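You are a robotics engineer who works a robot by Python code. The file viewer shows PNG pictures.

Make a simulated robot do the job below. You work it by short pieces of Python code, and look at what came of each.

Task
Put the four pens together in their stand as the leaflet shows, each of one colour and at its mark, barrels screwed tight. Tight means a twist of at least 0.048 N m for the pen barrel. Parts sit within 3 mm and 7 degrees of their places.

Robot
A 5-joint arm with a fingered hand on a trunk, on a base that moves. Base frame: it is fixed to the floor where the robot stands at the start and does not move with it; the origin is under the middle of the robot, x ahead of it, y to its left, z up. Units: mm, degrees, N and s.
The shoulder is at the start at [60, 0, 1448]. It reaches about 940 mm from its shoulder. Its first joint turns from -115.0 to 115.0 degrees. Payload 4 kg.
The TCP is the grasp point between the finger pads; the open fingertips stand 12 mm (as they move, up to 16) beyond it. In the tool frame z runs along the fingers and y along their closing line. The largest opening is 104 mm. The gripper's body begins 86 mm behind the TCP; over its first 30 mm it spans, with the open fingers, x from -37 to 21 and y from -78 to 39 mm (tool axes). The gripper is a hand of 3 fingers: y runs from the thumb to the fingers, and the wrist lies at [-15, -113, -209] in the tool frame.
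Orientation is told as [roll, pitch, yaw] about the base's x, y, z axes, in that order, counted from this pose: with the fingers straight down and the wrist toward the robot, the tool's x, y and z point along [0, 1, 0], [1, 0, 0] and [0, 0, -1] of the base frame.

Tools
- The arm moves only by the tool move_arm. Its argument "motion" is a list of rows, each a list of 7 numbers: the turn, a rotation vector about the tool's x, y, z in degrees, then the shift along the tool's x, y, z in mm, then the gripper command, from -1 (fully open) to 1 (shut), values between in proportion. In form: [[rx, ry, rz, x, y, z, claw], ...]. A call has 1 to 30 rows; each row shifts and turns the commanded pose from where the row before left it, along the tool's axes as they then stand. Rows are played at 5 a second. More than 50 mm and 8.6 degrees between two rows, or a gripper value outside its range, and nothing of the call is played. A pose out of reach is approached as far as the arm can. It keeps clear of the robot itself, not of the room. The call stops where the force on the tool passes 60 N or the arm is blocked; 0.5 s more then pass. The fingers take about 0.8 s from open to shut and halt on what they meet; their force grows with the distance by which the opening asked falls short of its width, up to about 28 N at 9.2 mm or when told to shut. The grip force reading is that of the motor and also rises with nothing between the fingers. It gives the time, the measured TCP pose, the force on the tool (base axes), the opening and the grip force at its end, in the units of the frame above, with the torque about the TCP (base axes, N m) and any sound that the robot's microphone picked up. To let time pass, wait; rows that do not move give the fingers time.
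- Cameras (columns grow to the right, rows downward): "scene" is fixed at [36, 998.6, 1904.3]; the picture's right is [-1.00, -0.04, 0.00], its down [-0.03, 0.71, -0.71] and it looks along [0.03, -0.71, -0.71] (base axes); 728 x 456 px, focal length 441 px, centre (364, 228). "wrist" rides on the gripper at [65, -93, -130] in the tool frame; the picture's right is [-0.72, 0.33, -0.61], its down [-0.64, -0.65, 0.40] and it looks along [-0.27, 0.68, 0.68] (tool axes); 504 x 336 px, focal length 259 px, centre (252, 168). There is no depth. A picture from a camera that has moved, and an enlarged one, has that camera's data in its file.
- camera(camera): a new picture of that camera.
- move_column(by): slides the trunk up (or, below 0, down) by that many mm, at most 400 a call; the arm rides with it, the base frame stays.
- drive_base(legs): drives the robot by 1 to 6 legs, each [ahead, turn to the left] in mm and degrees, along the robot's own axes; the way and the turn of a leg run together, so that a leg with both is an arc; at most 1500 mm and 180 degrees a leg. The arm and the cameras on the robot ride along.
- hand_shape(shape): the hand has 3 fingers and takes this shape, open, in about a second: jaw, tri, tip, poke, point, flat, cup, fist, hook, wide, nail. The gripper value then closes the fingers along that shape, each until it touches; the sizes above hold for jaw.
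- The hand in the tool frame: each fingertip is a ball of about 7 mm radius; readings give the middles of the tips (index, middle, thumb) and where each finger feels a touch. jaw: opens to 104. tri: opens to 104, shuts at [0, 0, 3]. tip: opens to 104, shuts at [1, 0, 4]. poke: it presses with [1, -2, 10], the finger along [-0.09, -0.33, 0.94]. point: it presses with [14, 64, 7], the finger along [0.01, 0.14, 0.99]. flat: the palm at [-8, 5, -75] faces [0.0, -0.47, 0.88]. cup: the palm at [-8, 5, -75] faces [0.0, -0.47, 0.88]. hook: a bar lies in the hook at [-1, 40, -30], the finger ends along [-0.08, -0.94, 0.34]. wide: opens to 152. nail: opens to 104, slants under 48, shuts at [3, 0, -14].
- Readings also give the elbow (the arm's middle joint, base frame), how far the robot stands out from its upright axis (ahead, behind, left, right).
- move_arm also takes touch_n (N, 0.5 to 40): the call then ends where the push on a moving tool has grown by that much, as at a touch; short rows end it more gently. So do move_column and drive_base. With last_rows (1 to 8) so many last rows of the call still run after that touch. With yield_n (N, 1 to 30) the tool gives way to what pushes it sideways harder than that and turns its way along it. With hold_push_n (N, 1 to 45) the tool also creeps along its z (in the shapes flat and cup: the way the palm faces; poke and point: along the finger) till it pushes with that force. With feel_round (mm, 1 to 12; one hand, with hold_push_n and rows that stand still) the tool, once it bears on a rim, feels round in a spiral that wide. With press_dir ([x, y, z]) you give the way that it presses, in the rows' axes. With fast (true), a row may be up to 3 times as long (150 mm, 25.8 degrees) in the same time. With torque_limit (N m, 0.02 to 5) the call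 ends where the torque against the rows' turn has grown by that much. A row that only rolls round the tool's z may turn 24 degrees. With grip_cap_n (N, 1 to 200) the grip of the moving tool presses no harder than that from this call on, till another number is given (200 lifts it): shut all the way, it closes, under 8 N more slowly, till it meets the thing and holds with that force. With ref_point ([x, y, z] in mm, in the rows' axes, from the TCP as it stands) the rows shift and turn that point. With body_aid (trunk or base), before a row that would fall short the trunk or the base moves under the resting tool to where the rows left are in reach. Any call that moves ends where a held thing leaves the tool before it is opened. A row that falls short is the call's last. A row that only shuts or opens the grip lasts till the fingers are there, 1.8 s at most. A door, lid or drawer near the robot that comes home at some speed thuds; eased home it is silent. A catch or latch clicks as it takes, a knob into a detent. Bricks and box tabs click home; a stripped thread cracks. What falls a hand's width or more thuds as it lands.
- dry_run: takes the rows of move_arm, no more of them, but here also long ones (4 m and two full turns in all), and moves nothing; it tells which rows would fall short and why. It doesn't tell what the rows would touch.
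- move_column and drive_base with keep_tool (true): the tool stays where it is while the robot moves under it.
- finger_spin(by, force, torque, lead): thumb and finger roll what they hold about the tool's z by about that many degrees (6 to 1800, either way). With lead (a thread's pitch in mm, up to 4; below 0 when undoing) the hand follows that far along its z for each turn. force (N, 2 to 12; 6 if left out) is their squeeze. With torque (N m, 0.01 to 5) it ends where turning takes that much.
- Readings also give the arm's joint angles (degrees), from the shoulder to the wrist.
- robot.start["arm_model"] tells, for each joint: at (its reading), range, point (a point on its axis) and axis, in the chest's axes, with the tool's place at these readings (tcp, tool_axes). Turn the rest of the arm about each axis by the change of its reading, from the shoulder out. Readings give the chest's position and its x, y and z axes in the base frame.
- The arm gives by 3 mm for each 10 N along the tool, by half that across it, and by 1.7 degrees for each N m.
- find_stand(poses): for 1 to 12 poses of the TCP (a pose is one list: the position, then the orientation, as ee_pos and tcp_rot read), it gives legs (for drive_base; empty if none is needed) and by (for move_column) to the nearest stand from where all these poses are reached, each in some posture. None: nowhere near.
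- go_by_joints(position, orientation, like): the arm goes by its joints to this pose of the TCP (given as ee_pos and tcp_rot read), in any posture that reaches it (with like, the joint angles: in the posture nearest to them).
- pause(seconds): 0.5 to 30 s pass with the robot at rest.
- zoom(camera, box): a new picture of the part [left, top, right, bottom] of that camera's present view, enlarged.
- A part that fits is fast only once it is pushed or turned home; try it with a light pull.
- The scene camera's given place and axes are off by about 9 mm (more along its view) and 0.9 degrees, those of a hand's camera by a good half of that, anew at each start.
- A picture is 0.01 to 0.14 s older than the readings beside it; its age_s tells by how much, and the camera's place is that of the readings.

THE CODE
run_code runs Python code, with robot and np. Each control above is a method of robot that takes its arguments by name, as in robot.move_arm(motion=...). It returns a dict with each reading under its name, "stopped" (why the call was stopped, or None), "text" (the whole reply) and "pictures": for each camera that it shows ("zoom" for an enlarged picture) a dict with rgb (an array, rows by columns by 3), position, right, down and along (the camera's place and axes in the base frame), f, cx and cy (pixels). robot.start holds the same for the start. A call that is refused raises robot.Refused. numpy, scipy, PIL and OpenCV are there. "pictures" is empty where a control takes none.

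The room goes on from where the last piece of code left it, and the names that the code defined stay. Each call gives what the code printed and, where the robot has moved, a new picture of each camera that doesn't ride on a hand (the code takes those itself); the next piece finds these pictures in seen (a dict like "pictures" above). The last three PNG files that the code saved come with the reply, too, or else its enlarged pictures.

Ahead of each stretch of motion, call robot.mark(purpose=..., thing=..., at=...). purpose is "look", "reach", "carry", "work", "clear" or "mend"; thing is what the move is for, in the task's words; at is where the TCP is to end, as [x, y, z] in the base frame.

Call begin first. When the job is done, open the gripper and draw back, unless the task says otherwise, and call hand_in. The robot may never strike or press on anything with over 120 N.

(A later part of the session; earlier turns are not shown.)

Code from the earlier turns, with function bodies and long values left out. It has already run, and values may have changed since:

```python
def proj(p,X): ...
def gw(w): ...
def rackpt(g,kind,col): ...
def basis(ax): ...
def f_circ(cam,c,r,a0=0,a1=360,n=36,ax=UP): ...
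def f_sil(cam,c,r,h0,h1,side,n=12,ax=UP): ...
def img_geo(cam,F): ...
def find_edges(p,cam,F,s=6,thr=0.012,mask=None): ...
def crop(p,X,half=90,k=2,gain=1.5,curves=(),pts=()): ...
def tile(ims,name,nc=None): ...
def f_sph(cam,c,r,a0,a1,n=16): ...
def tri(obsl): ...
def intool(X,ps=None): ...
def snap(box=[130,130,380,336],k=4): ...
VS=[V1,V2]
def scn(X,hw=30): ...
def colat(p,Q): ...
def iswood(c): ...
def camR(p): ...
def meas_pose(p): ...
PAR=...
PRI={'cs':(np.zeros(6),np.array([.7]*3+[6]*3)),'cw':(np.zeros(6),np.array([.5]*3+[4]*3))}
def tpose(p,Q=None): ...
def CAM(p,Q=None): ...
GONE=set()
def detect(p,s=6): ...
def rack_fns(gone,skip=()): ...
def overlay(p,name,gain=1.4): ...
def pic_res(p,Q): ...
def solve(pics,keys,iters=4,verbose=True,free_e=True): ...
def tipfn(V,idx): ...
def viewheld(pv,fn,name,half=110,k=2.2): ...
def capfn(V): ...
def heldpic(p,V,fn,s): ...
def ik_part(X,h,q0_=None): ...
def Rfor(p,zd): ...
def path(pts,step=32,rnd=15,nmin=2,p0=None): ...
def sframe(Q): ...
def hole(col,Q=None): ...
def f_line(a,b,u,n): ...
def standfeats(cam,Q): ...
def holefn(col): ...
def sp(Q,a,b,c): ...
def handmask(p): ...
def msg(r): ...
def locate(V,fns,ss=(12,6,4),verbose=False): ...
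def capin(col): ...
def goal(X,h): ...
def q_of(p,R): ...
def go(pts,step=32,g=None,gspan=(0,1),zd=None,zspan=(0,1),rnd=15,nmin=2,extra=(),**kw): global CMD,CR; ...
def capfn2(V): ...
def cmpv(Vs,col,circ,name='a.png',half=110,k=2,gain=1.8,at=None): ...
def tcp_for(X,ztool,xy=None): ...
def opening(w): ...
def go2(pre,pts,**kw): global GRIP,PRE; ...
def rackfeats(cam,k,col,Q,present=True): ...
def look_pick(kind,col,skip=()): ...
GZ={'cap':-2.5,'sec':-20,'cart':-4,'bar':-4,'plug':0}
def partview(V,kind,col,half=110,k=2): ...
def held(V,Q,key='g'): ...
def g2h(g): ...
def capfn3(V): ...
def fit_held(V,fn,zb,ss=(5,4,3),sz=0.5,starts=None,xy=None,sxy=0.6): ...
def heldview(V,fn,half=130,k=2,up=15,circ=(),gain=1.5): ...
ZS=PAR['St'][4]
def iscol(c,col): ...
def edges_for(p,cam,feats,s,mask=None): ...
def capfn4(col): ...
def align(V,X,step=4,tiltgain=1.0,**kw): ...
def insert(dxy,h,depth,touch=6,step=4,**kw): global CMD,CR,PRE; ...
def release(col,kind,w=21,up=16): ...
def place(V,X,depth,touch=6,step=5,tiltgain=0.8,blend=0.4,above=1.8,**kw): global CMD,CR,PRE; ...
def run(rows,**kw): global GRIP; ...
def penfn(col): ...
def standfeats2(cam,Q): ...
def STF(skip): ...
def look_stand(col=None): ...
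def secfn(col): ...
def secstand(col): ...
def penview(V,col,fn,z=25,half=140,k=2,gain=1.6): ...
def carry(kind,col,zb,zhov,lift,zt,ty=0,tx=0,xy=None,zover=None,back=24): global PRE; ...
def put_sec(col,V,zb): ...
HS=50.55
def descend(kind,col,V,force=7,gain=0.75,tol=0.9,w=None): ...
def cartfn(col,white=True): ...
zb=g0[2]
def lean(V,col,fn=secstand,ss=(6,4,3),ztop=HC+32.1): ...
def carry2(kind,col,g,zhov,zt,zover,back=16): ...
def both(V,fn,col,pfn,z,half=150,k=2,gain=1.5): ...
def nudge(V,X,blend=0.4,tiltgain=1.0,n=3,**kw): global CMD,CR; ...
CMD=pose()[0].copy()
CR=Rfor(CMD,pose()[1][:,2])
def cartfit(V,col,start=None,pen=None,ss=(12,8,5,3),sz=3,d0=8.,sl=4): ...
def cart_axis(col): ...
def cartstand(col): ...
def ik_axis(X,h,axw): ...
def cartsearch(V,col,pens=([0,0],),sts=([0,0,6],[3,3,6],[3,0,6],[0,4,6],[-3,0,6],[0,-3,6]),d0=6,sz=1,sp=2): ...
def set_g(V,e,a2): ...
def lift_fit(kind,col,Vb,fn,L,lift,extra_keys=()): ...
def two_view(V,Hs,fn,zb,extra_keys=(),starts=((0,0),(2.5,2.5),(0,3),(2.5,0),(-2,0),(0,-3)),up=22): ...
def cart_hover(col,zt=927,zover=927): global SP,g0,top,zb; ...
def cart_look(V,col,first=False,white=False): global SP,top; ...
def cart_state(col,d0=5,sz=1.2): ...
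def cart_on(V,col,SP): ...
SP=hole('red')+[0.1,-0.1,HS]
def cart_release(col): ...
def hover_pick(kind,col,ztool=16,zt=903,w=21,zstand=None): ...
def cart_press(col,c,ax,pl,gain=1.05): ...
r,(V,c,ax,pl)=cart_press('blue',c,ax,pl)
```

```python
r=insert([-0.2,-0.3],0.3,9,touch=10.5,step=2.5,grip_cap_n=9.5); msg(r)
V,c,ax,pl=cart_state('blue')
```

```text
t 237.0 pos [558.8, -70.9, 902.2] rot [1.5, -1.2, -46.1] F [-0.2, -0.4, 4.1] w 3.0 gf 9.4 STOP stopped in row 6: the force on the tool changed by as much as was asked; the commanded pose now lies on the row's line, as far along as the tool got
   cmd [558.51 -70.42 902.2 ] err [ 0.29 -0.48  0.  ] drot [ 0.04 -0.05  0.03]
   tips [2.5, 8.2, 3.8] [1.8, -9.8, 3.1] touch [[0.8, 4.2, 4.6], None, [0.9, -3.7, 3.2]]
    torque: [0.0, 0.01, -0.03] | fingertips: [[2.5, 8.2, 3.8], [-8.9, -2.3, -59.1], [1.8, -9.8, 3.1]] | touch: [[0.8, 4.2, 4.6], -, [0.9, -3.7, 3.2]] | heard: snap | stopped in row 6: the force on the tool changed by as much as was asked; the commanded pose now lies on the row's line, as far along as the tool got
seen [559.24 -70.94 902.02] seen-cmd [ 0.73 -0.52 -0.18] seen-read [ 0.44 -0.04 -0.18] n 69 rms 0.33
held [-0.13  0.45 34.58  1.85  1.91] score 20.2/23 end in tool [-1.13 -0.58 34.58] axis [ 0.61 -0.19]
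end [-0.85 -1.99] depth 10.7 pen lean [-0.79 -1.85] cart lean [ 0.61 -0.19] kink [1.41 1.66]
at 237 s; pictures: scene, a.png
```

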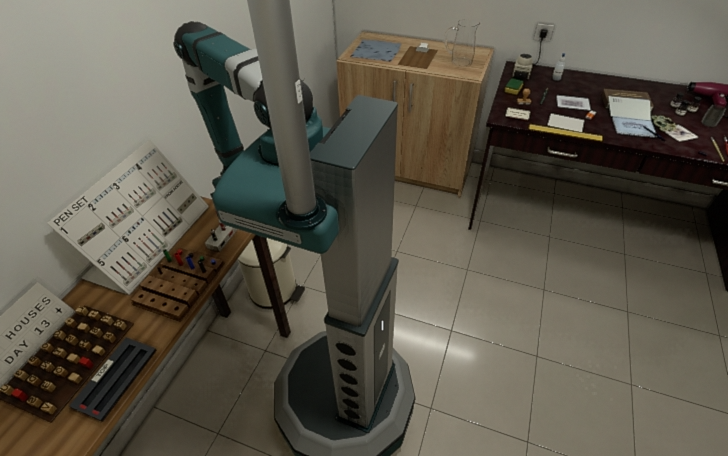

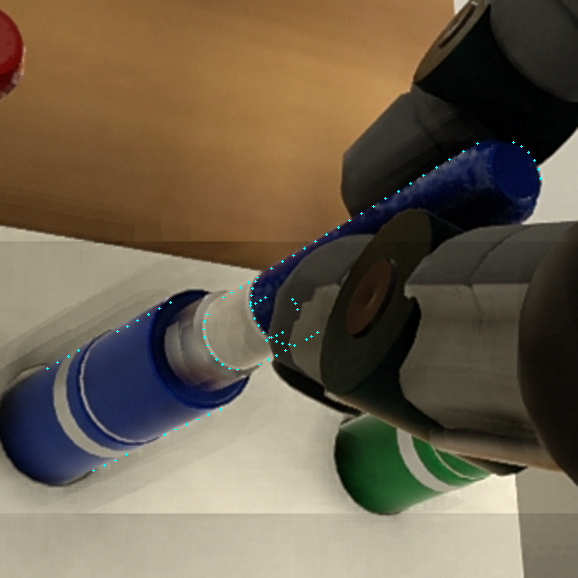

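```python
V,im=cart_release('blue')
def findV(col):
    c=[v for v in VS if v['tcp'][0][2]>935 and v['tcp'][0][2]<942 and np.linalg.norm(v['tcp'][0][:2]-hole(col)[:2])<5]; return c[-1]
ims=[]
for col in('green','red','blue'):
    v=findV(col); cam=CAM(v); ims.append(crop(v,proj(cam,hole(col)+[0,0,43]),55,3.6,1.7,curves=[proj(cam,f_circ(cam,hole(col)+[0,0,z],r_,-80,80,10)[0]) for z,r_ in((34.4,6.6),(52,4.15))]))
tile(ims,'a.png')
```

```text
t 239.8 pos [557.7, -71.2, 936.7] rot [0.2, -0.1, -44.2] F [-0.5, 0.5, 0.3] w 22.8 gf 0.1  
   cmd [558.51 -70.42 939.  ] err [-0.81 -0.78 -2.3 ] drot [ 0.2  -0.1  -0.14]
seen [558.84 -71.22 936.88] seen-cmd [ 0.33 -0.8  -2.12] seen-read [ 1.14 -0.02  0.18] n 71 rms 0.25
blue score 35.2 pen [-0.17 -0.04 -1.14] cart [-0.01  1.32  8.44]
at 240 s; pictures: scene, a.png
```

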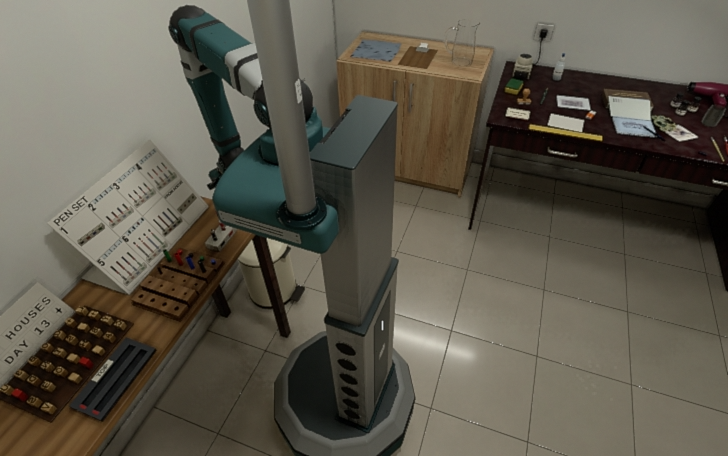

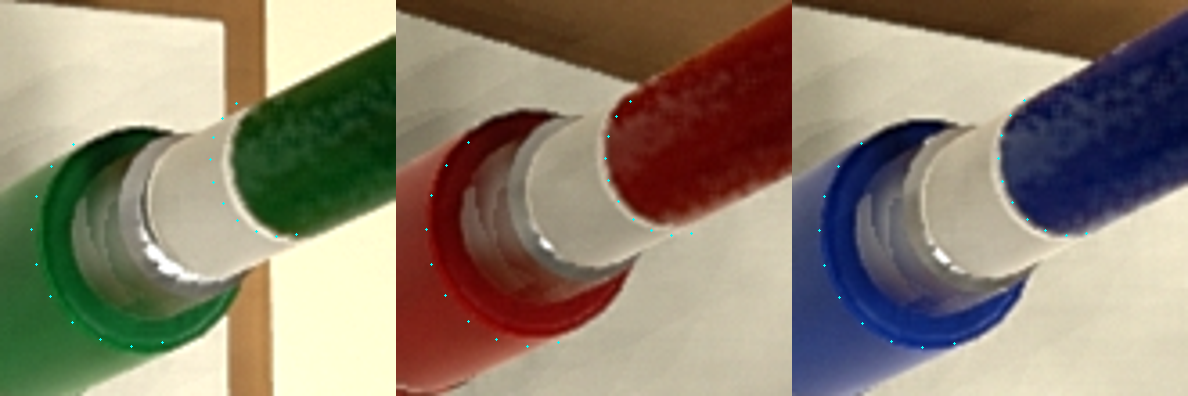

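```python
X=hole('green')+[-0.5,-0.5,HS-8+50]; pt=tcp_for(X,-20,[-0.8,-0.4]); OFFS=np.array([0.,-0.2,-1.6])
robot.mark(purpose='work',thing='green ink cartridge',at=pt.tolist())
r=go([np.r_[pt[:2]-OFFS[:2],940]+[1.5,4,0],pt-OFFS],step=16,rnd=14,g=gw(17))
V=look_stand('green'); cartsearch(V,'green',pens=([0,0],),sts=([0,0,8],),d0=7.8,sz=.5,sp=.7)
e,a2=cart_axis('green'); t,R=tpose(V); pp=e+a2*(intool(e,(t,R))[2]-3.5); print('pinch point',intool(pp,(t,R)))
tile([penview(V,'green',cartstand,55,190,1.5)],'a.png')
```

```text
t 241.6 pos [544.6, -116.9, 899.2] rot [-0.1, -0.1, -49.3] F [0.8, 0.9, -0.2] w 17.7 gf 0.0  
   cmd [ 544.98 -116.89  901.69] err [-0.38 -0.01 -2.49] drot [-0.1  -0.1   0.12]
seen [ 545.4  -116.94  898.51] seen-cmd [ 0.42 -0.05 -3.18] seen-read [ 0.8  -0.04 -0.69] n 57 rms 0.42
green score 29.6 pen [-0.58 -0.55 -1.11] cart [-0.23 -0.33  7.96]
pinch point [-1.59 -0.53  3.5 ]
at 242 s; pictures: scene, a.png
```

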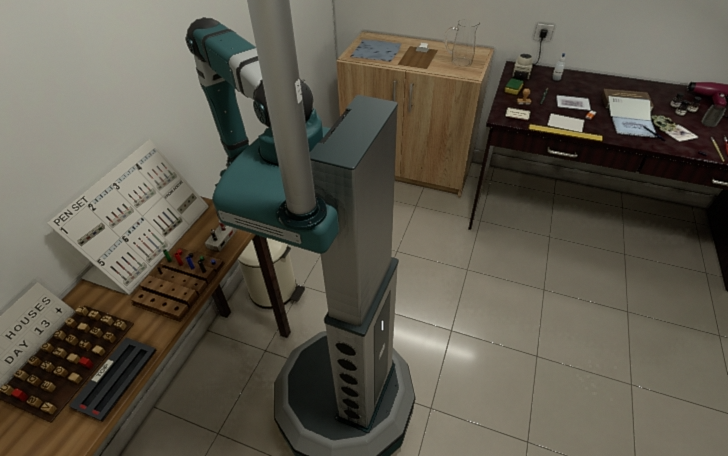

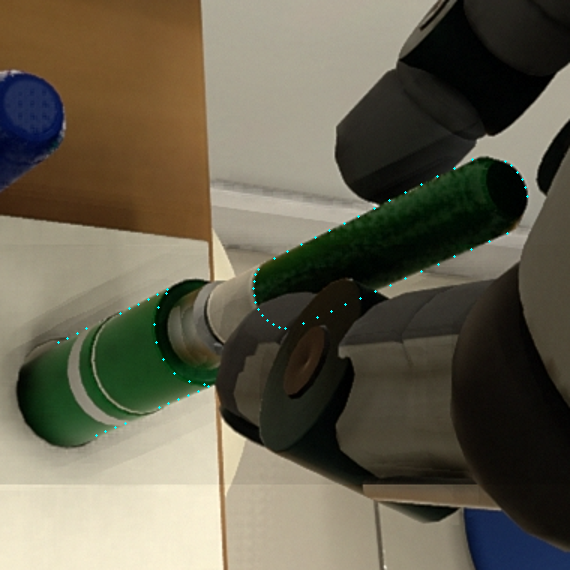

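```python
r=go([CMD+CR@[-0.6,0,0]],step=2,nmin=2,extra=[[0,0,0,0,0,0,1]],grip_cap_n=6); msg(r)
r=go([CMD-[0,0,9]],step=2.5,touch_n=10.5,grip_cap_n=9.5); msg(r)
V=look_stand('green'); cartsearch(V,'green',pens=([0,0],[-1,-1]),sts=([0,0,8],[0,0,9]),d0=8.5,sz=1.5,sp=1.5)
tile([penview(V,'green',cartstand,50,130,2.2)],'a.png')
```

```text
t 243.3 pos [546.2, -116.5, 900.0] rot [-0.1, -0.2, -49.3] F [-0.1, -0.3, 0.0] w 3.8 gf 6.2  
   cmd [ 544.52 -117.28  901.69] err [ 1.68  0.78 -1.69] drot [-0.1 -0.2  0.2]
    torque: [0.05, -0.02, 0.0] | fingertips: [[0.9, 7.3, 3.8], [-8.5, -2.9, -50.8], [-0.5, -11.2, 3.0]] | touch: [[-0.3, 3.0, 3.4], -, [0.1, -5.2, 3.5]]
t 245.1 pos [545.6, -119.7, 895.4] rot [0.0, -0.1, -49.4] F [0.6, -0.3, 3.5] w 2.3 gf 9.6 STOP stopped in row 5: the force on the tool changed by as much as was asked; the commanded pose now lies on the row's line, as far along as the tool got
   cmd [ 544.52 -117.28  895.4 ] err [ 1.08 -2.42  0.  ] drot [ 0.  -0.1  0.1]
    torque: [0.0, 0.03, 0.02] | fingertips: [[1.8, 6.6, 4.3], [-9.2, -2.2, -58.3], [0.3, -9.9, 2.6]] | touch: [[0.2, 2.3, 4.0], -, [-1.3, -5.1, 1.9]] | stopped in row 5: the force on the tool changed by as much as was asked; the commanded pose now lies on the row's line, as far along as the tool got
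seen [ 545.42 -118.92  896.09] seen-cmd [ 0.89 -1.64  0.69] seen-read [-0.18  0.78  0.69] n 57 rms 0.43
green score 26.4 pen [-0.98 -1.87 -1.08] cart [-0.08  0.17  8.95]
at 245 s; pictures: scene, a.png
```

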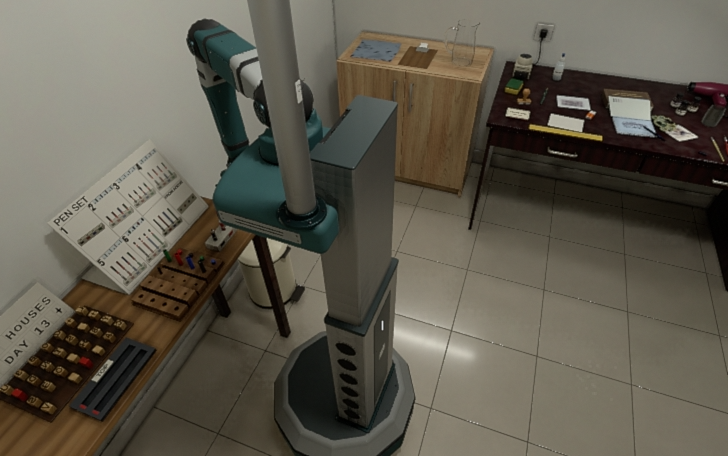

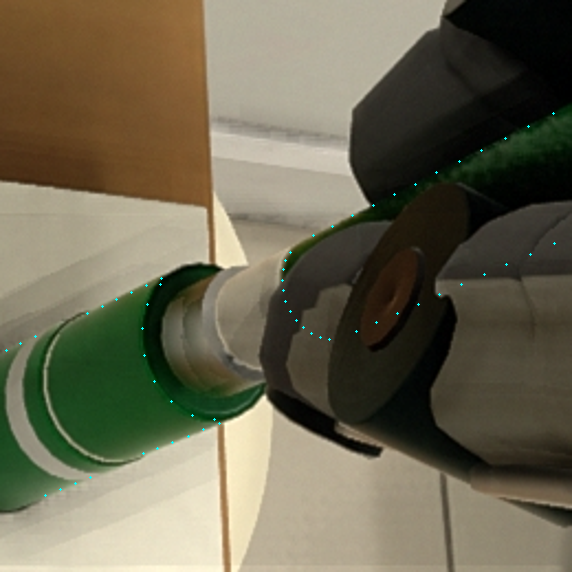

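```python
Vp=V
r=go([CMD+[0,0.8,6]],step=2.2,touch_n=3,grip_cap_n=6); msg(r)
V=look_stand('green'); cmpv([Vp,V],'green',[(19.55,6.9),(0,7.5)],half=130,at=np.array([0,0,35.]),gain=1.5)
```

```text
t 246.2 pos [545.7, -117.5, 900.6] rot [0.0, -0.1, -49.3] F [-0.5, 0.6, 0.6] w 2.2 gf 6.6  
   cmd [ 544.52 -116.48  901.4 ] err [ 1.18 -1.02 -0.8 ] drot [ 0.   -0.1   0.13]
    torque: [-0.04, 0.02, 0.01] | fingertips: [[1.8, 6.6, 4.3], [-9.2, -2.2, -58.3], [0.3, -11.0, 3.2]] | touch: [[0.4, 3.2, 4.0], -, [0.0, -5.4, 2.8]]
seen [ 545.61 -118.15  900.79] seen-cmd [ 1.08 -1.67 -0.61] seen-read [-0.09 -0.65  0.19] n 54 rms 0.38
at 246 s; pictures: scene, a.png
```

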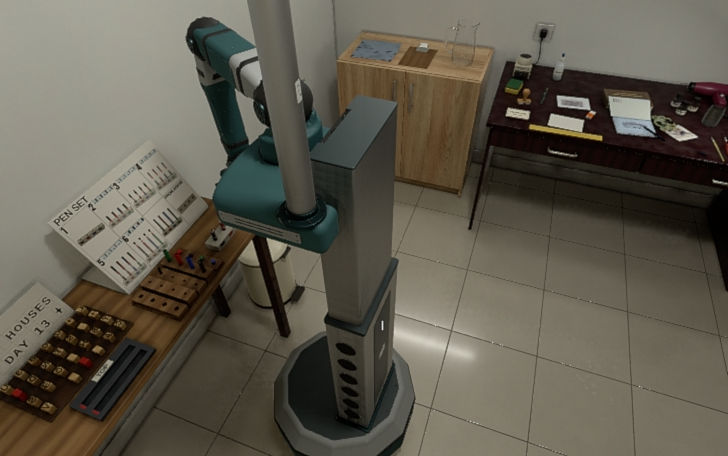

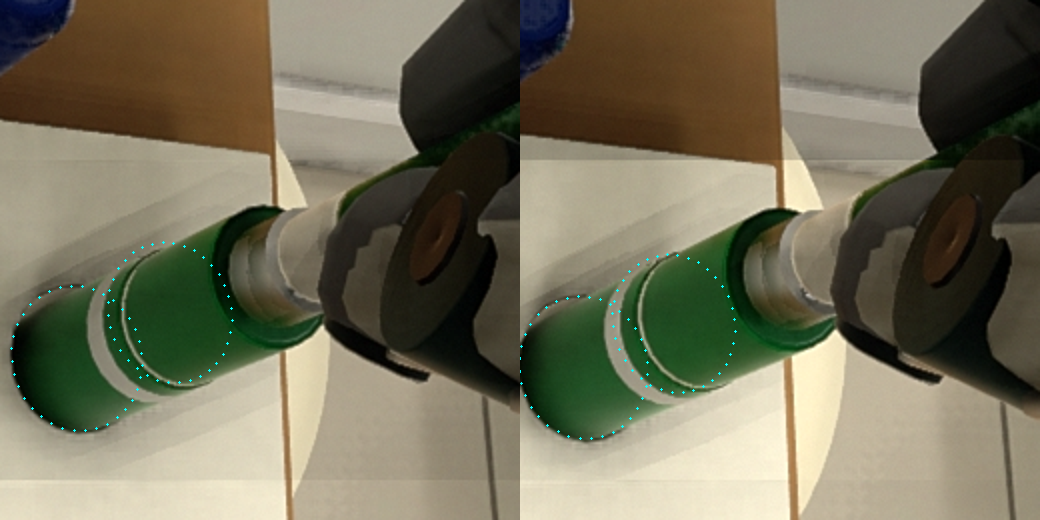

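```python
r=go([CMD+[0,0.6,-8]],step=3,touch_n=3)
V,im=cart_release('green')
OFFR=np.array([0.,0.5,-0.8])
V=hover_pick('cart','black',ztool=10,w=16); im.save('b.png')
Va,Vb=descend('cart','black',V,force=5,gain=0.5,tol=0.8)
V,Hs=lift_fit('cart','black',Vb,cartfn('black'),50,55)
```

```text
t 247.6 pos [545.0, -116.0, 897.0] rot [0.0, -0.1, -49.3] F [-0.1, 0.2, 1.1] w 3.4 gf 6.3 STOP stopped in row 4: the force on the tool changed by as much as was asked; the commanded pose now lies on the row's line, as far along as the tool got
   cmd [ 544.52 -116.15  896.99] err [0.48 0.15 0.01] drot [ 0.   -0.1   0.08]
t 249.9 pos [543.4, -116.0, 938.2] rot [-0.1, -0.1, -49.3] F [-0.1, 0.4, 1.5] w 19.7 gf 0.1  
   cmd [ 544.52 -116.15  939.  ] err [-1.12  0.15 -0.8 ] drot [-0.1 -0.1  0.1]
seen [ 544.03 -116.52  937.88] seen-cmd [-0.49 -0.37 -1.12] seen-read [ 0.63 -0.52 -0.32] n 58 rms 0.40
green score 44.1 pen [-0.25  0.33 -1.16] cart [0.21 1.37 8.5 ]
t 253.4 pos [726.7, 167.8, 862.9] rot [0.1, 0.1, -8.0] F [0.5, -0.2, -0.1] w 16.1 gf 0.1  
   cmd [726.05 167.49 862.43] err [0.65 0.31 0.47] drot [ 0.1   0.1  -0.05]
seen [726.25 167.23 863.06] seen-cmd [ 0.2  -0.27  0.63] seen-read [-0.45 -0.57  0.16] n 147 rms 0.49
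part top in tool [-0.01 -0.68 11.43]
t 254.8 pos [725.1, 168.2, 835.4] rot [0.1, 0.1, -8.0] F [-0.1, -0.2, -1.2] w 16.1 gf 0.0  
   cmd [725.95 167.88 835.5 ] err [-0.85  0.32 -0.1 ] drot [ 0.1   0.1  -0.09]
seen [725.49 167.55 835.74] seen-cmd [-0.46 -0.33  0.24] seen-read [ 0.39 -0.65  0.34] n 133 rms 0.59
part top in tool [ -0.13   0.07 -15.89]
t 256.1 pos [725.5, 168.1, 835.8] rot [0.1, 0.0, -8.0] F [1.6, -0.2, 0.6] w 0.9 gf 5.3  
   tips [0.9, 7.0, 4.1] [0.6, -11.3, 3.2] touch [[2.1, 3.3, 5.1], None, [1.3, -6.1, 3.0]]
seen [725.93 167.44 836.06] seen-cmd [-0.03 -0.43  0.56] seen-read [ 0.43 -0.66  0.26] n 128 rms 0.64
part top in tool [ -0.1   -0.35 -15.57]
t 257.4 pos [726.5, 167.5, 890.1] rot [0.1, 0.0, -8.0] F [-0.2, -0.6, -0.1] w 1.9 gf 5.2  
   cmd [725.95 167.88 890.5 ] err [ 0.55 -0.38 -0.4 ] drot [ 0.1   0.   -0.09]
[[0.9, 7.0, 4.1], [-9.1, -1.2, -57.0], [0.3, -12.1, 3.1]] [[1.1, 2.3, 4.4], None, [0.2, -6.0, 2.8]]
seen [726.36 167.43 890.48] seen-cmd [ 0.41 -0.45 -0.02] seen-read [-0.14 -0.07  0.38] n 197 rms 0.53
n 38 rms 0.79
  g [-0.53 -1.38 34.15  2.08  1.79] +- [0.18 0.24 0.33 0.16 0.2 ]
score 26.216092579118232 zb prior 34.43029166006164
at 257 s; pictures: scene, b.png, a.png
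```

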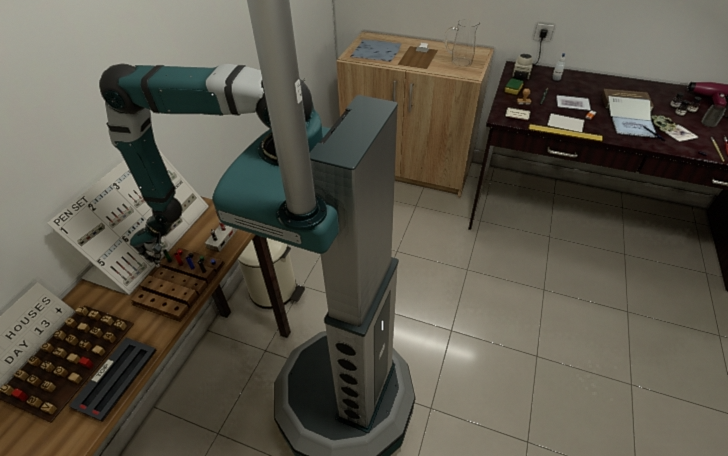

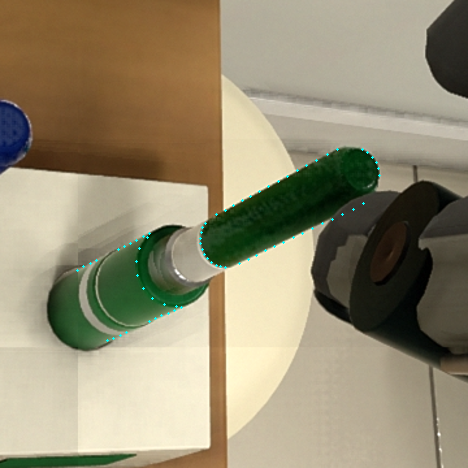

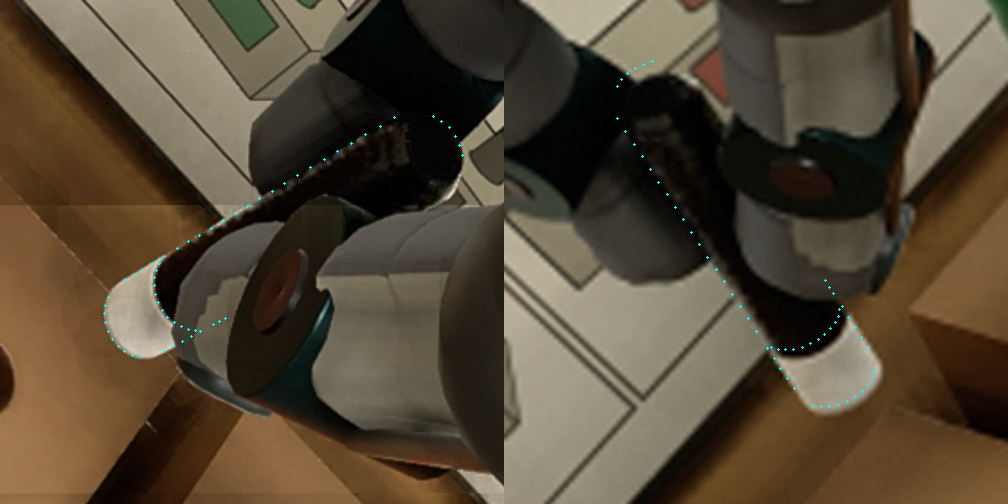

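```python
_ic=iscol
def iscol(c,col): return _ic(c,col) if col!='black' else (c.max(1)<75)
V,Hs=two_view(V,Hs,cartfn('black'),34.43)
import shutil; shutil.copy('a.png','b.png')
OFFS=np.array([0.3,0.1,-0.3])
V=cart_hover('black',zt=927,zover=927)
```

```text
n 72 rms 0.88
  g [-2.04  0.3  36.74  0.88  2.6 ] +- [0.1  0.17 0.19 0.12 0.17]
score 40.359285992860904 zb prior 34.43
t 260.0 pos [590.9, 29.8, 921.0] rot [0.9, -2.6, -31.6] F [-0.2, 0.7, -0.6] w 1.9 gf 4.5  
   cmd [591.46  27.66 920.68] err [-0.56  2.14  0.32] drot [ 0.02 -0.01  0.26]
   tips [0.9, 7.0, 4.1] [0.9, -12.4, 3.0] touch [[0.7, 2.2, 3.9], None, [1.1, -5.5, 3.3]]
seen [591.68  27.8  921.07] seen-cmd [0.23 0.14 0.38] seen-read [ 0.78 -2.    0.07] n 116 rms 0.24
held [-1.68  0.28 36.8   0.21  2.22] score 18.1/26 end in tool [-1.8  -1.01 36.8 ] axis [-0.73 -0.45]
black lean [-0.3   0.48 -1.13] top offset [-0.38  0.61 -1.13] n 22
end - spigot [0.76 0.25 6.14]
at 260 s; pictures: scene, b.png, a.png
```

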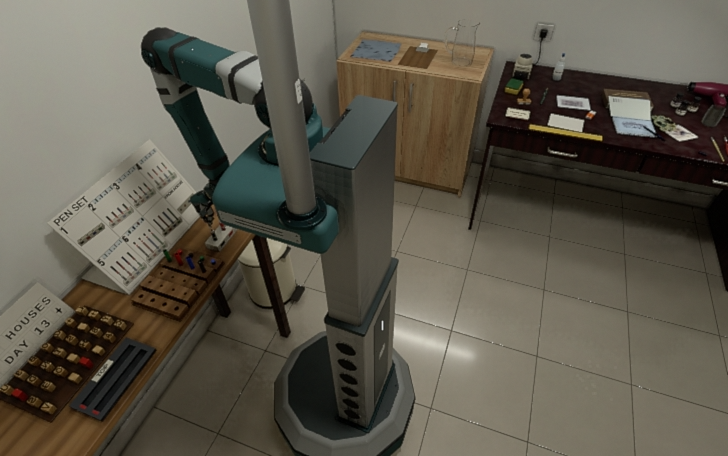

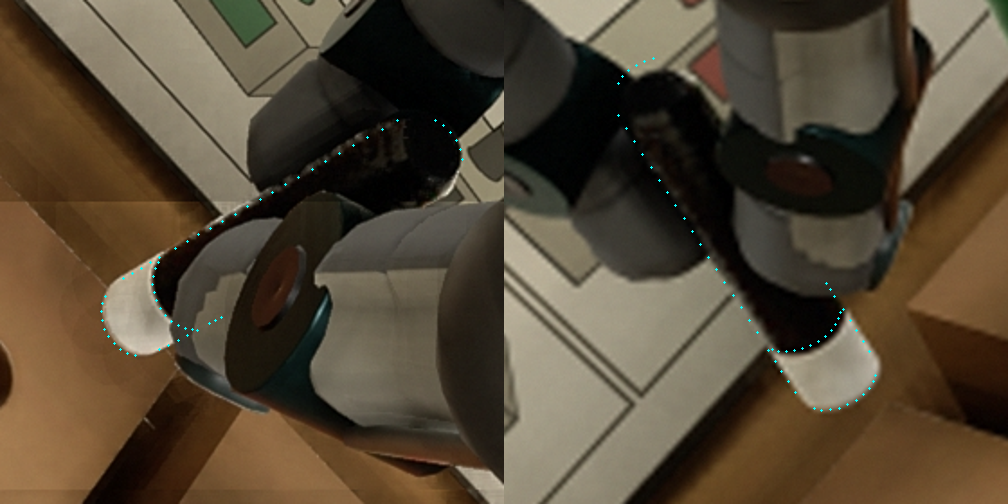

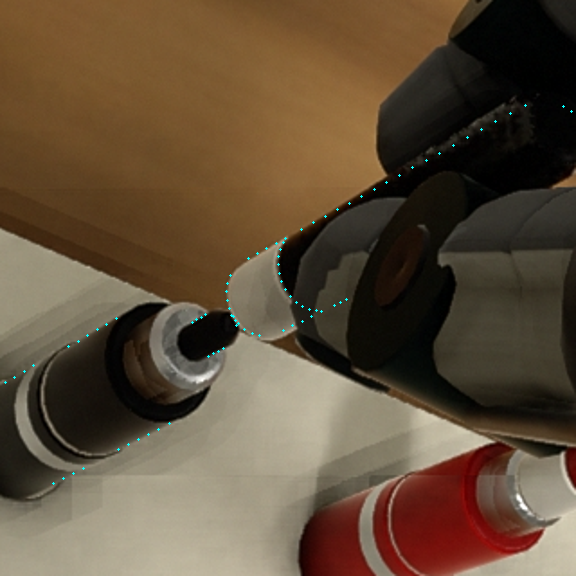

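```python
zb=34.35
def cartfn_b(V):
    def fn(cam,Q):
        c,ax=held(V,Q); L,w,r,rt=Q['cd']
        return [('black',f_sil(cam,c,r,w+1.5,30,-1,12,ax)),('black',f_circ(cam,c+ax*w,r,-70,-5,10,ax)),('any',f_circ(cam,c+ax*.4,r-.2,-60,60,10,ax)),('any',f_sil(cam,c,r,2,w-1.5,-1,5,ax))]
    return fn
c,ax=fit_held(V,cartfn_b,zb,ss=(6,4,3),starts=[(2,1.8),(0,0),(1,1)],xy=[-0.4,-1.3],sxy=0.4,sz=0.25)
SP=hole('black')+[-0.1,0.1,HS]; print('end - spigot',c-SP)
tile([both(V,cartfn('black'),'black',secstand,66,170,1.8,gain=2.2)],'a.png')
```

```text
held [-0.41 -1.13 34.29  1.26  2.93] score 27.8/32 end in tool [-1.09 -2.71 34.29] axis [0.42 0.07]
end - spigot [-0.56  2.03  8.59]
at 260 s; pictures: a.png
```

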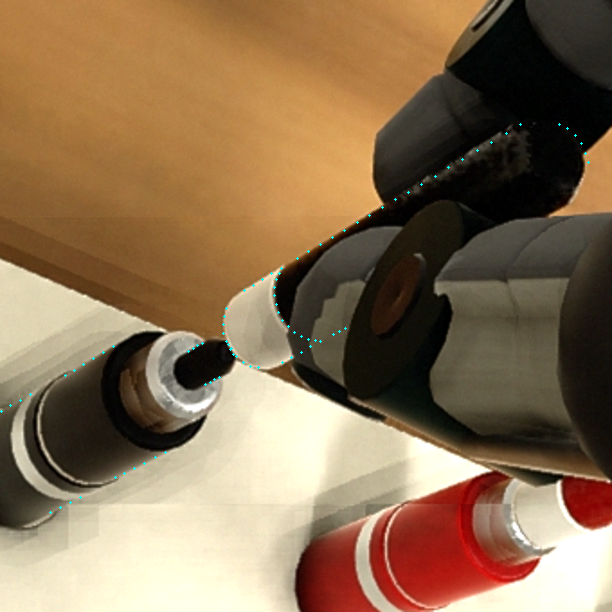

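```python
zb=34.6; c,ax=fit_held(V,cartfn_b,zb,ss=(4,3),starts=[PAR['g'][3:]],xy=[-0.5,-1.1],sxy=0.4,sz=0.2)
_cf=cartfn
def cartfn(col,white=True): return cartfn_b if col=='black' else _cf(col,white)
V,c,ax,pl=cart_on(V,'black',SP)
```

```text
held [-0.54 -0.95 34.56  1.18  2.97] score 27.3/32 end in tool [-1.18 -2.56 34.56] axis [ 0.41 -0.01]
t 262.1 pos [591.3, 26.8, 908.6] rot [1.0, -3.1, -32.2] F [0.7, -0.5, 0.7] w 2.6 gf 4.7 STOP stopped in row 8: the force on the tool changed by as much as was asked; the commanded pose now lies on the row's line, as far along as the tool got
   cmd [591.65  25.79 908.6 ] err [-0.35  1.01  0.  ] drot [-0.18 -0.14  0.29]
   tips [0.9, 7.0, 4.1] [0.9, -12.4, 3.0] touch [[1.2, 1.8, 3.9], None, [0.9, -6.5, 2.5]] []
seen [591.65  25.56 908.66] seen-cmd [ 0.01 -0.23  0.06] seen-read [ 0.35 -1.24  0.06] n 106 rms 0.27
held [-0.84 -1.16 34.38  2.28  2.73] score 26.5/32 end in tool [-2.07 -2.64 34.38] axis [0.39 1.14]
end [-0.9  -1.02] depth 3.9 pen lean [-0.75 -0.85] cart lean [0.39 1.14] kink [1.15 1.99]
at 262 s; pictures: scene, a.png
```

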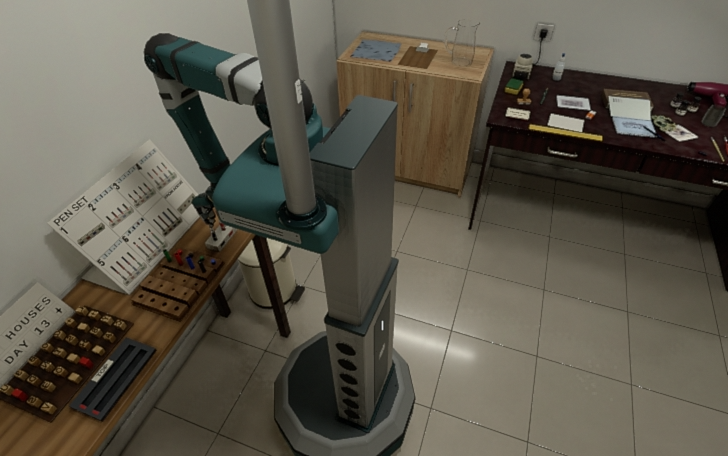

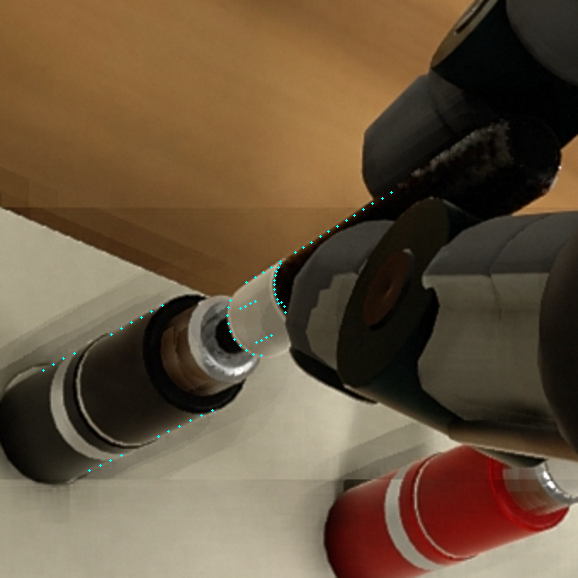

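```python
k=np.radians(ax[:2]*57.3-pl)*(zb-3.5); r=insert(-0.8*k,0.3,15,touch=11,step=2.5,grip_cap_n=9.5); msg(r)
V,c,ax,pl=cart_state('black')
```

```text
t 264.7 pos [593.0, 24.1, 901.0] rot [1.1, -3.1, -32.6] F [0.2, 1.1, 4.5] w 2.6 gf 9.2 STOP stopped in row 10: the force on the tool changed by as much as was asked; the commanded pose now lies on the row's line, as far along as the tool got
   cmd [591.15  24.92 901.  ] err [ 1.85 -0.82  0.  ] drot [-0.09 -0.14  0.04]
   tips [0.9, 7.0, 4.1] [0.1, -10.7, 2.3] touch [[0.6, 2.4, 4.5], None, [2.3, -4.8, 2.7]]
    torque: [0.03, 0.01, -0.02] | fingertips: [[0.9, 7.0, 4.1], [-8.6, -2.2, -57.5], [0.1, -10.7, 2.3]] | touch: [[0.6, 2.4, 4.5], -, [2.3, -4.8, 2.7]] | heard: snap | stopped in row 10: the force on the tool changed by as much as was asked; the commanded pose now lies on the row's line, as far along as the tool got
seen [592.71  23.93 901.01] seen-cmd [ 1.56 -1.    0.01] seen-read [-0.29 -0.17  0.01] n 102 rms 0.25
held [-0.89 -0.71 33.71 -0.11  4.34] score 8.6/20 end in tool [-0.83 -3.   33.71] axis [ 0.3  -1.89]
end [ 0.58 -1.3 ] depth 10.9 pen lean [ 0.54 -1.22] cart lean [ 0.3  -1.89] kink [-0.24 -0.67]
at 265 s; pictures: scene, a.png
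```

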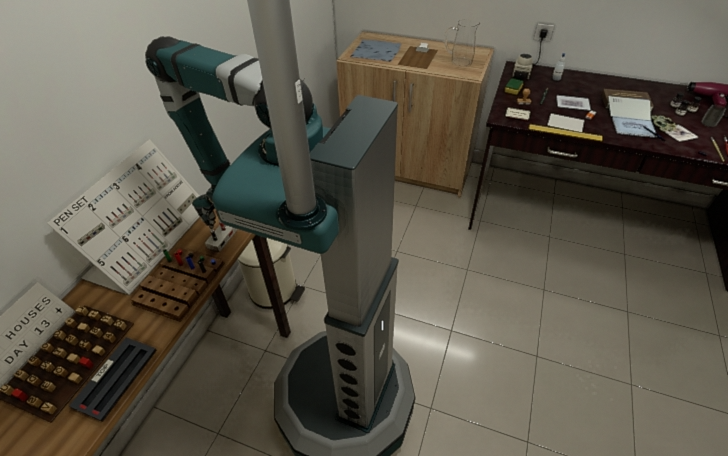

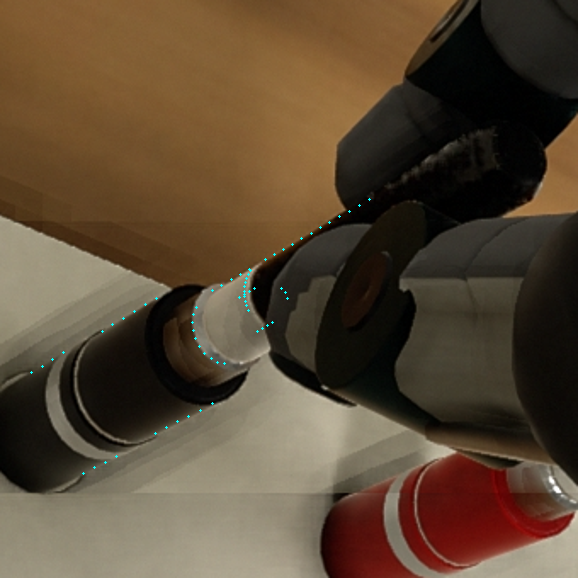

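```python
V,im=cart_release('black'); im.save('b.png')
GZ['bar']=-5; PIN=np.array([-0.6,-0.3]); OFFR=np.array([0.1,-0.1,-0.2])
V=hover_pick('bar','green',ztool=15,w=21,zt=910)
Va,Vb=descend('bar','green',V,force=6,gain=0.5,tol=0.8); tile([partview(v_,'bar','green',120) for v_ in(Va,Vb)],'a.png')
```

```text
t 267.6 pos [590.1, 24.3, 938.6] rot [0.1, -0.2, -31.2] F [0.4, -0.5, 0.2] w 20.3 gf 0.0  
   cmd [591.15  24.92 939.  ] err [-1.05 -0.62 -0.4 ] drot [ 0.1 -0.2 -0.2]
seen [589.96  24.8  937.93] seen-cmd [-1.19 -0.12 -1.07] seen-read [-0.14  0.5  -0.67] n 99 rms 0.27
black score 37.5 pen [ 0.1   0.04 -1.15] cart [-0.65  1.98  8.11]
t 269.7 pos [711.1, 124.7, 891.9] rot [0.0, 0.0, -13.3] F [-0.1, -0.4, -0.6] w 20.3 gf 0.0  
   cmd [711.35 123.23 894.34] err [-0.25  1.47 -2.44] drot [0.   0.   0.07]
seen [711.82 123.02 892.19] seen-cmd [ 0.47 -0.2  -2.14] seen-read [ 0.72 -1.68  0.29] n 127 rms 0.63
part top in tool [-0.6  -0.68 13.06]
t 270.9 pos [711.5, 122.8, 875.6] rot [0.0, -0.1, -13.3] F [0.1, 0.3, -0.1] w 20.3 gf 0.1  
   cmd [711.17 123.28 876.28] err [ 0.33 -0.48 -0.68] drot [ 0.   -0.1   0.07]
seen [712.36 122.43 875.04] seen-cmd [ 1.19 -0.85 -1.24] seen-read [ 0.86 -0.37 -0.56] n 119 rms 0.40
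part top in tool [-0.13 -1.34 -4.09]
t 272.2 pos [711.3, 122.8, 875.7] rot [-0.1, -0.1, -13.3] F [0.5, -0.6, -0.1] w 10.3 gf 6.1  
   tips [0.3, 11.4, 4.0] [0.4, -12.2, 3.7] touch [[0.5, 5.6, 4.7], None, [0.5, -6.8, 3.7]]
seen [712.07 122.43 874.97] seen-cmd [ 0.91 -0.85 -1.31] seen-read [ 0.77 -0.37 -0.73] n 115 rms 0.62
part top in tool [-0.05 -1.07 -4.16]
at 272 s; pictures: scene, b.png, a.png
```

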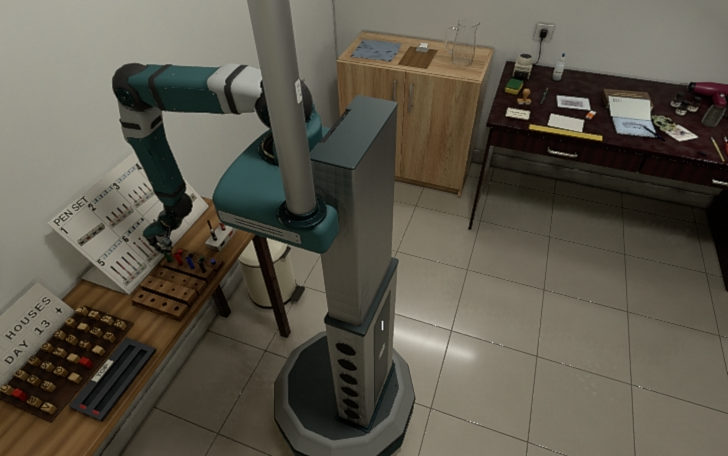

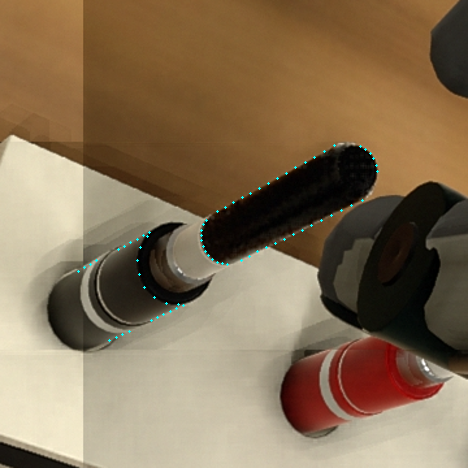

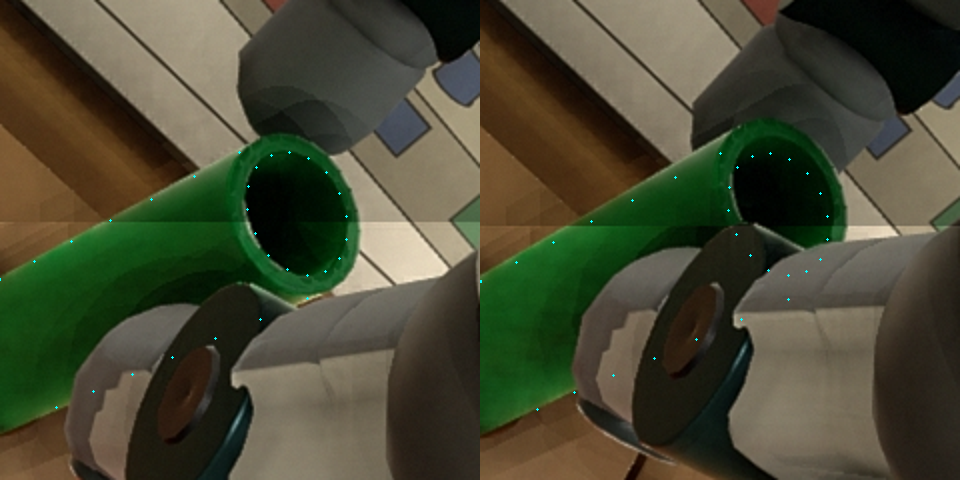

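```python
zt_b=intool(rackpt(PAR['G'],'bar','green'),tpose(Vb))[2]
robot.mark(purpose='carry',thing='green pen barrel',at=(hole('green')+[0,0,160]).tolist())
r=go([CMD+[0,0,62]],step=18); GONE.add(('bar','green')); print(r['fingertips'],r.get('touch'))
V=snap([70,130,380,336]); locate(V,rack_fns(GONE)+STF([]),ss=(14,7,4)); Hs=scn(tpose(V)[0]+[0,0,-30],26)
t,R=tpose(V); ims=[]
for p in (V,Hs):
    cam=CAM(p); c=t+R@[0,0,zt_b]
    ims.append(crop(p,proj(cam,c-[0,0,33]),190 if p is V else 200,1.5*200/190 if p is V else 1.5,1.6,curves=[proj(cam,f_circ(cam,c-[0,0,h],r_,n=30)[0]) for h,r_ in[(0,5.15),(60,6.6),(70,6.6)]]))
tile(ims,'a.png')
```

```text
t 273.7 pos [711.6, 122.4, 937.9] rot [-0.1, 0.0, -13.2] F [0.8, 0.4, 0.4] w 10.3 gf 6.1  
   cmd [711.17 123.28 938.28] err [ 0.43 -0.88 -0.38] drot [-0.1   0.    0.17]
[[0.3, 11.4, 4.0], [-7.0, -3.5, -57.3], [0.4, -12.2, 3.7]] [[-0.1, 5.8, 4.2], None, [0.7, -7.3, 3.4]]
seen [710.29 123.65 937.46] seen-cmd [-0.88  0.37 -0.82] seen-read [-1.31  1.25 -0.44] n 148 rms 0.47
at 274 s; pictures: scene, a.png
```

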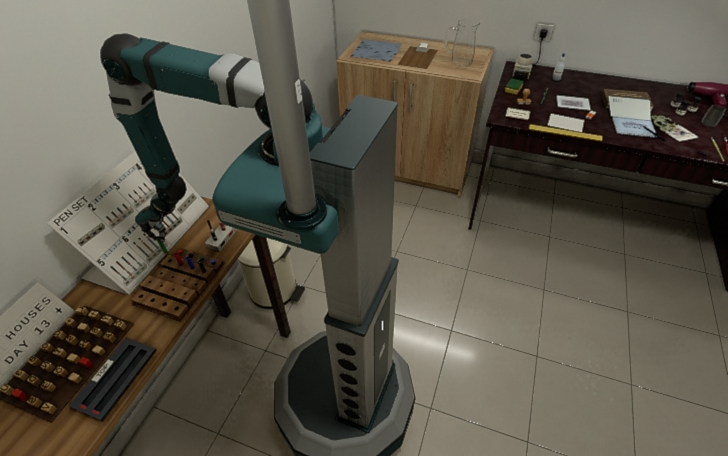

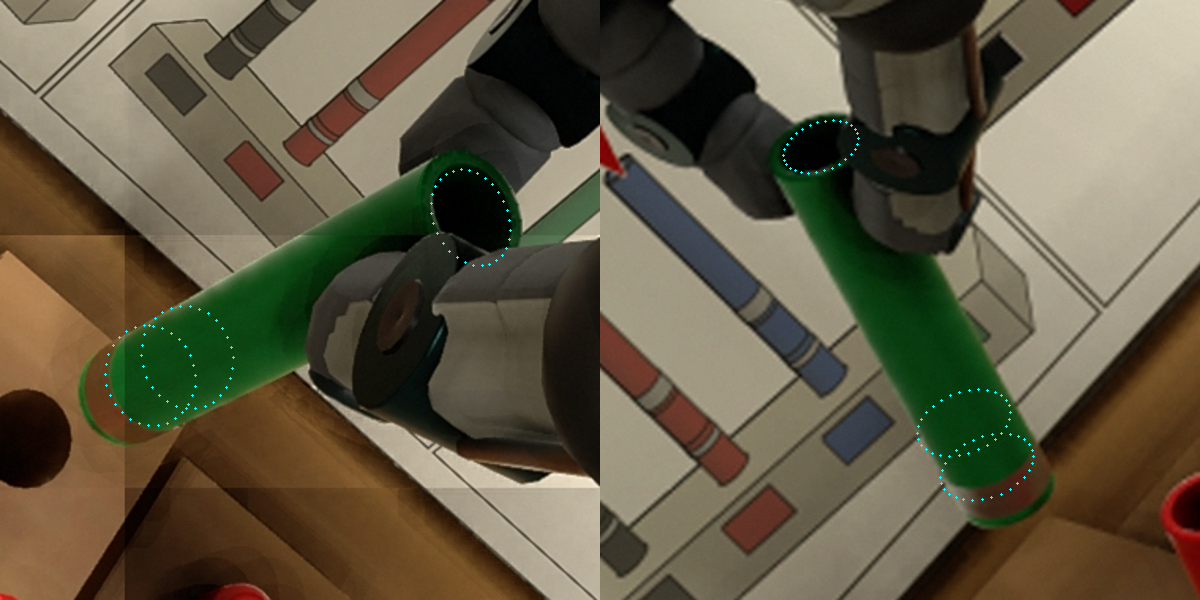

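```python
PAR['bd']=np.array([75.5,7.5,6.62]); PRI['bd']=(PAR['bd'].copy(),np.array([2,2,.1]))
def barfn(col,bottom=True):
  def mk(V):
    def fn(cam,Q):
        c,ax=held(V,Q); L,w,r=Q['bd']
        F=[(col,f_sil(cam,c,r,w+2,L-12,-1,22,ax)),(col,f_sil(cam,c,r,w+2,32,1,10,ax)),(col,f_circ(cam,c+ax*w,r,-60,60,12,ax)),('in',f_circ(cam,c+ax*L,Q['bar'][1],-175,-30,12,ax))]
        if bottom: F.append(('any',f_circ(cam,c+ax*.3,r-.1,-55,55,10,ax)))
        return F
    return fn
  return mk
PAR['g']=np.array([0.,0.4,zt_b+75.5,0.5,0.5]); PRI['g']=(PAR['g'].copy(),np.array([.6,.6,2,3,3]))
for s_ in(10,6,4,3):
    qs=[heldpic(V,V,barfn('green',s_<6),s_),heldpic(Hs,V,barfn('green',s_<6),s_)]; solve(qs,['g','bd'],4,s_==3,free_e=False)
print('top in tool',PAR['g'][2]-PAR['bd'][0],zt_b)
c,ax=held(V,PAR); cam=CAM(Hs)
tile([heldview(V,barfn('green'),up=36,half=170,k=1.7),crop(Hs,proj(cam,c+ax*36),170,1.7,1.5,curves=[proj(cam,F[0]) for _,F in barfn('green')(V)(cam,PAR)])],'a.png')
```

```text
n 106 rms 0.49
  g [ 0.28  0.22 70.88 -0.01  2.21] +- [0.14 0.23 0.16 0.14 0.23]
  bd [75.36  9.13  6.52] +- [0.33 0.11 0.03]
top in tool -4.481096897751897 -4.16439197253566
at 274 s; pictures: a.png
```

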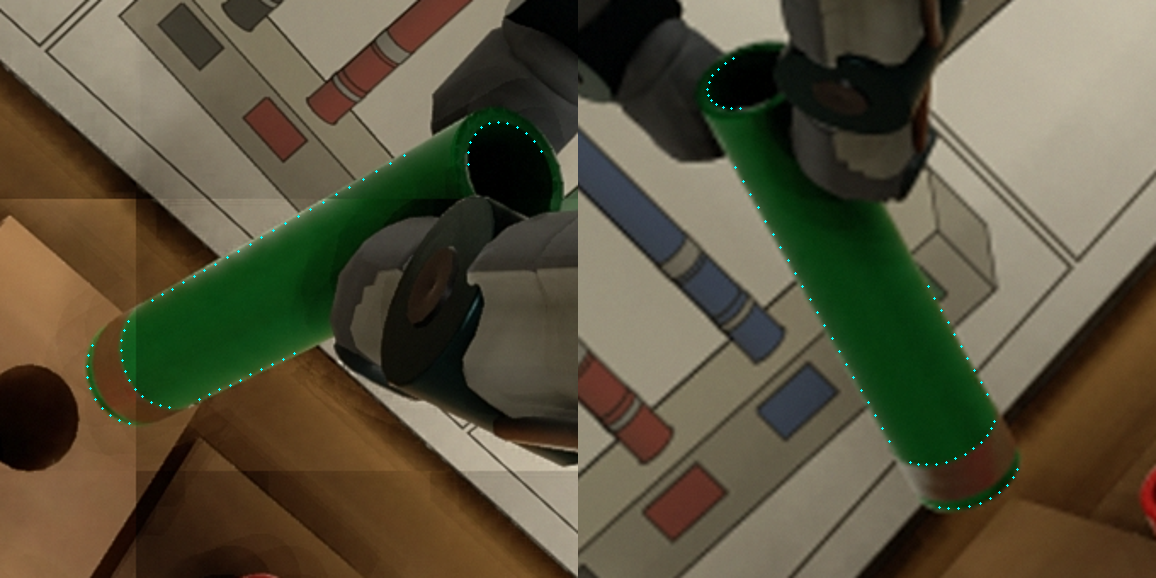

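```python
HT=92.05; PRI['bd']=(PAR['bd'].copy(),np.array([.1,.1,.05]))
def penstraight(col):
    """pen with cartridge as one straight body; pl = lean x, y and height offset"""
    def fn(cam,Q):
        l=Q['pl']; ax=np.array([np.radians(l[0]),np.radians(l[1]),1]); ax/=np.linalg.norm(ax); o=hole(col,Q)+[0,0,-11+l[2]+1.1]+ax*11; r=Q['cd'][2]
        return [(col,f_sil(cam,o,6.66,22,32,s,5,ax)) for s in(1,-1)]+[(col,f_sil(cam,o,r,55,84,s,14,ax)) for s in(1,-1)]+[(col,f_circ(cam,o+ax*(HT-50+Q['cd'][1]),r,-65,65,12,ax))]
    return fn
def pen_top(V,col):
    PAR['pl']=np.array([0,0,-1.1]); old=PRI['pl']; PRI['pl']=(old[0],np.array([.5,.5,.3]))
    for s_ in(8,5,3): q=heldpic(V,V,lambda V:penstraight(col),s_); solve([q],['pl'],3,False,free_e=False)
    PRI['pl']=old; l=PAR['pl']; T=hole(col)+np.r_[np.radians(l[:2])*(HT+11),HT]; print('pen lean',l,'top offset',T-hole(col),'n',len(pic_res(q,PAR))); return T
def bar_look(V,col,first=False,zmid=105):
    global SP
    g1=PAR['g'].copy(); c,ax=fit_held(V,barfn(col,False),zb,ss=(7,4,3),starts=[g1[3:],(0,0)],xy=g1[:2],sxy=0.4,sz=0.25)
    if first: SP=pen_top(V,col)
    print('end - top',c-SP); tile([both(V,barfn(col),col,penstraight,zmid,200,1.6)],'a.png'); return c,ax
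def look_stand(col=None):
    V=snap([50,130,380,336]); locate(V,STF([col])+(rack_fns(GONE) if tpose(V)[0][2]>960 else []),ss=(14,7,4)); return V
def bar_hover(col,zt=1002,zover=1002):
    global zb
    g1=PAR['g'].copy(); zb=g1[2]; V=carry2('bar',col,g1,ZS+HT+5.5,zt,zover,back=8); bar_look(V,col,True); return V
OFFS=np.array([0.,-0.3,-0.8])
V=bar_hover('green')
```

```text
t 277.1 pos [543.7, -116.4, 996.0] rot [0.0, -2.3, -49.5] F [0.1, 0.8, -0.3] w 10.3 gf 5.7  
   cmd [ 544.17 -116.42  996.81] err [-0.47  0.02 -0.81] drot [ 0.01 -0.09 -0.05]
   tips [0.3, 11.4, 4.0] [0.4, -12.2, 3.7] touch [[-0.2, 6.5, 4.2], None, [1.0, -7.2, 3.1]]
seen [ 543.83 -116.77  995.84] seen-cmd [-0.34 -0.35 -0.97] seen-read [ 0.13 -0.37 -0.16] n 45 rms 0.22
held [ 0.37  0.27 70.75  0.08  2.47] score 35.7/41 end in tool [ 0.27 -2.63 70.75] axis [ 0.06 -0.17]
pen lean [-0.18  0.51 -1.29] top offset [-0.32  0.92 92.05] n 32
end - top [ 0.02 -0.76  5.45]
at 277 s; pictures: scene, a.png
```

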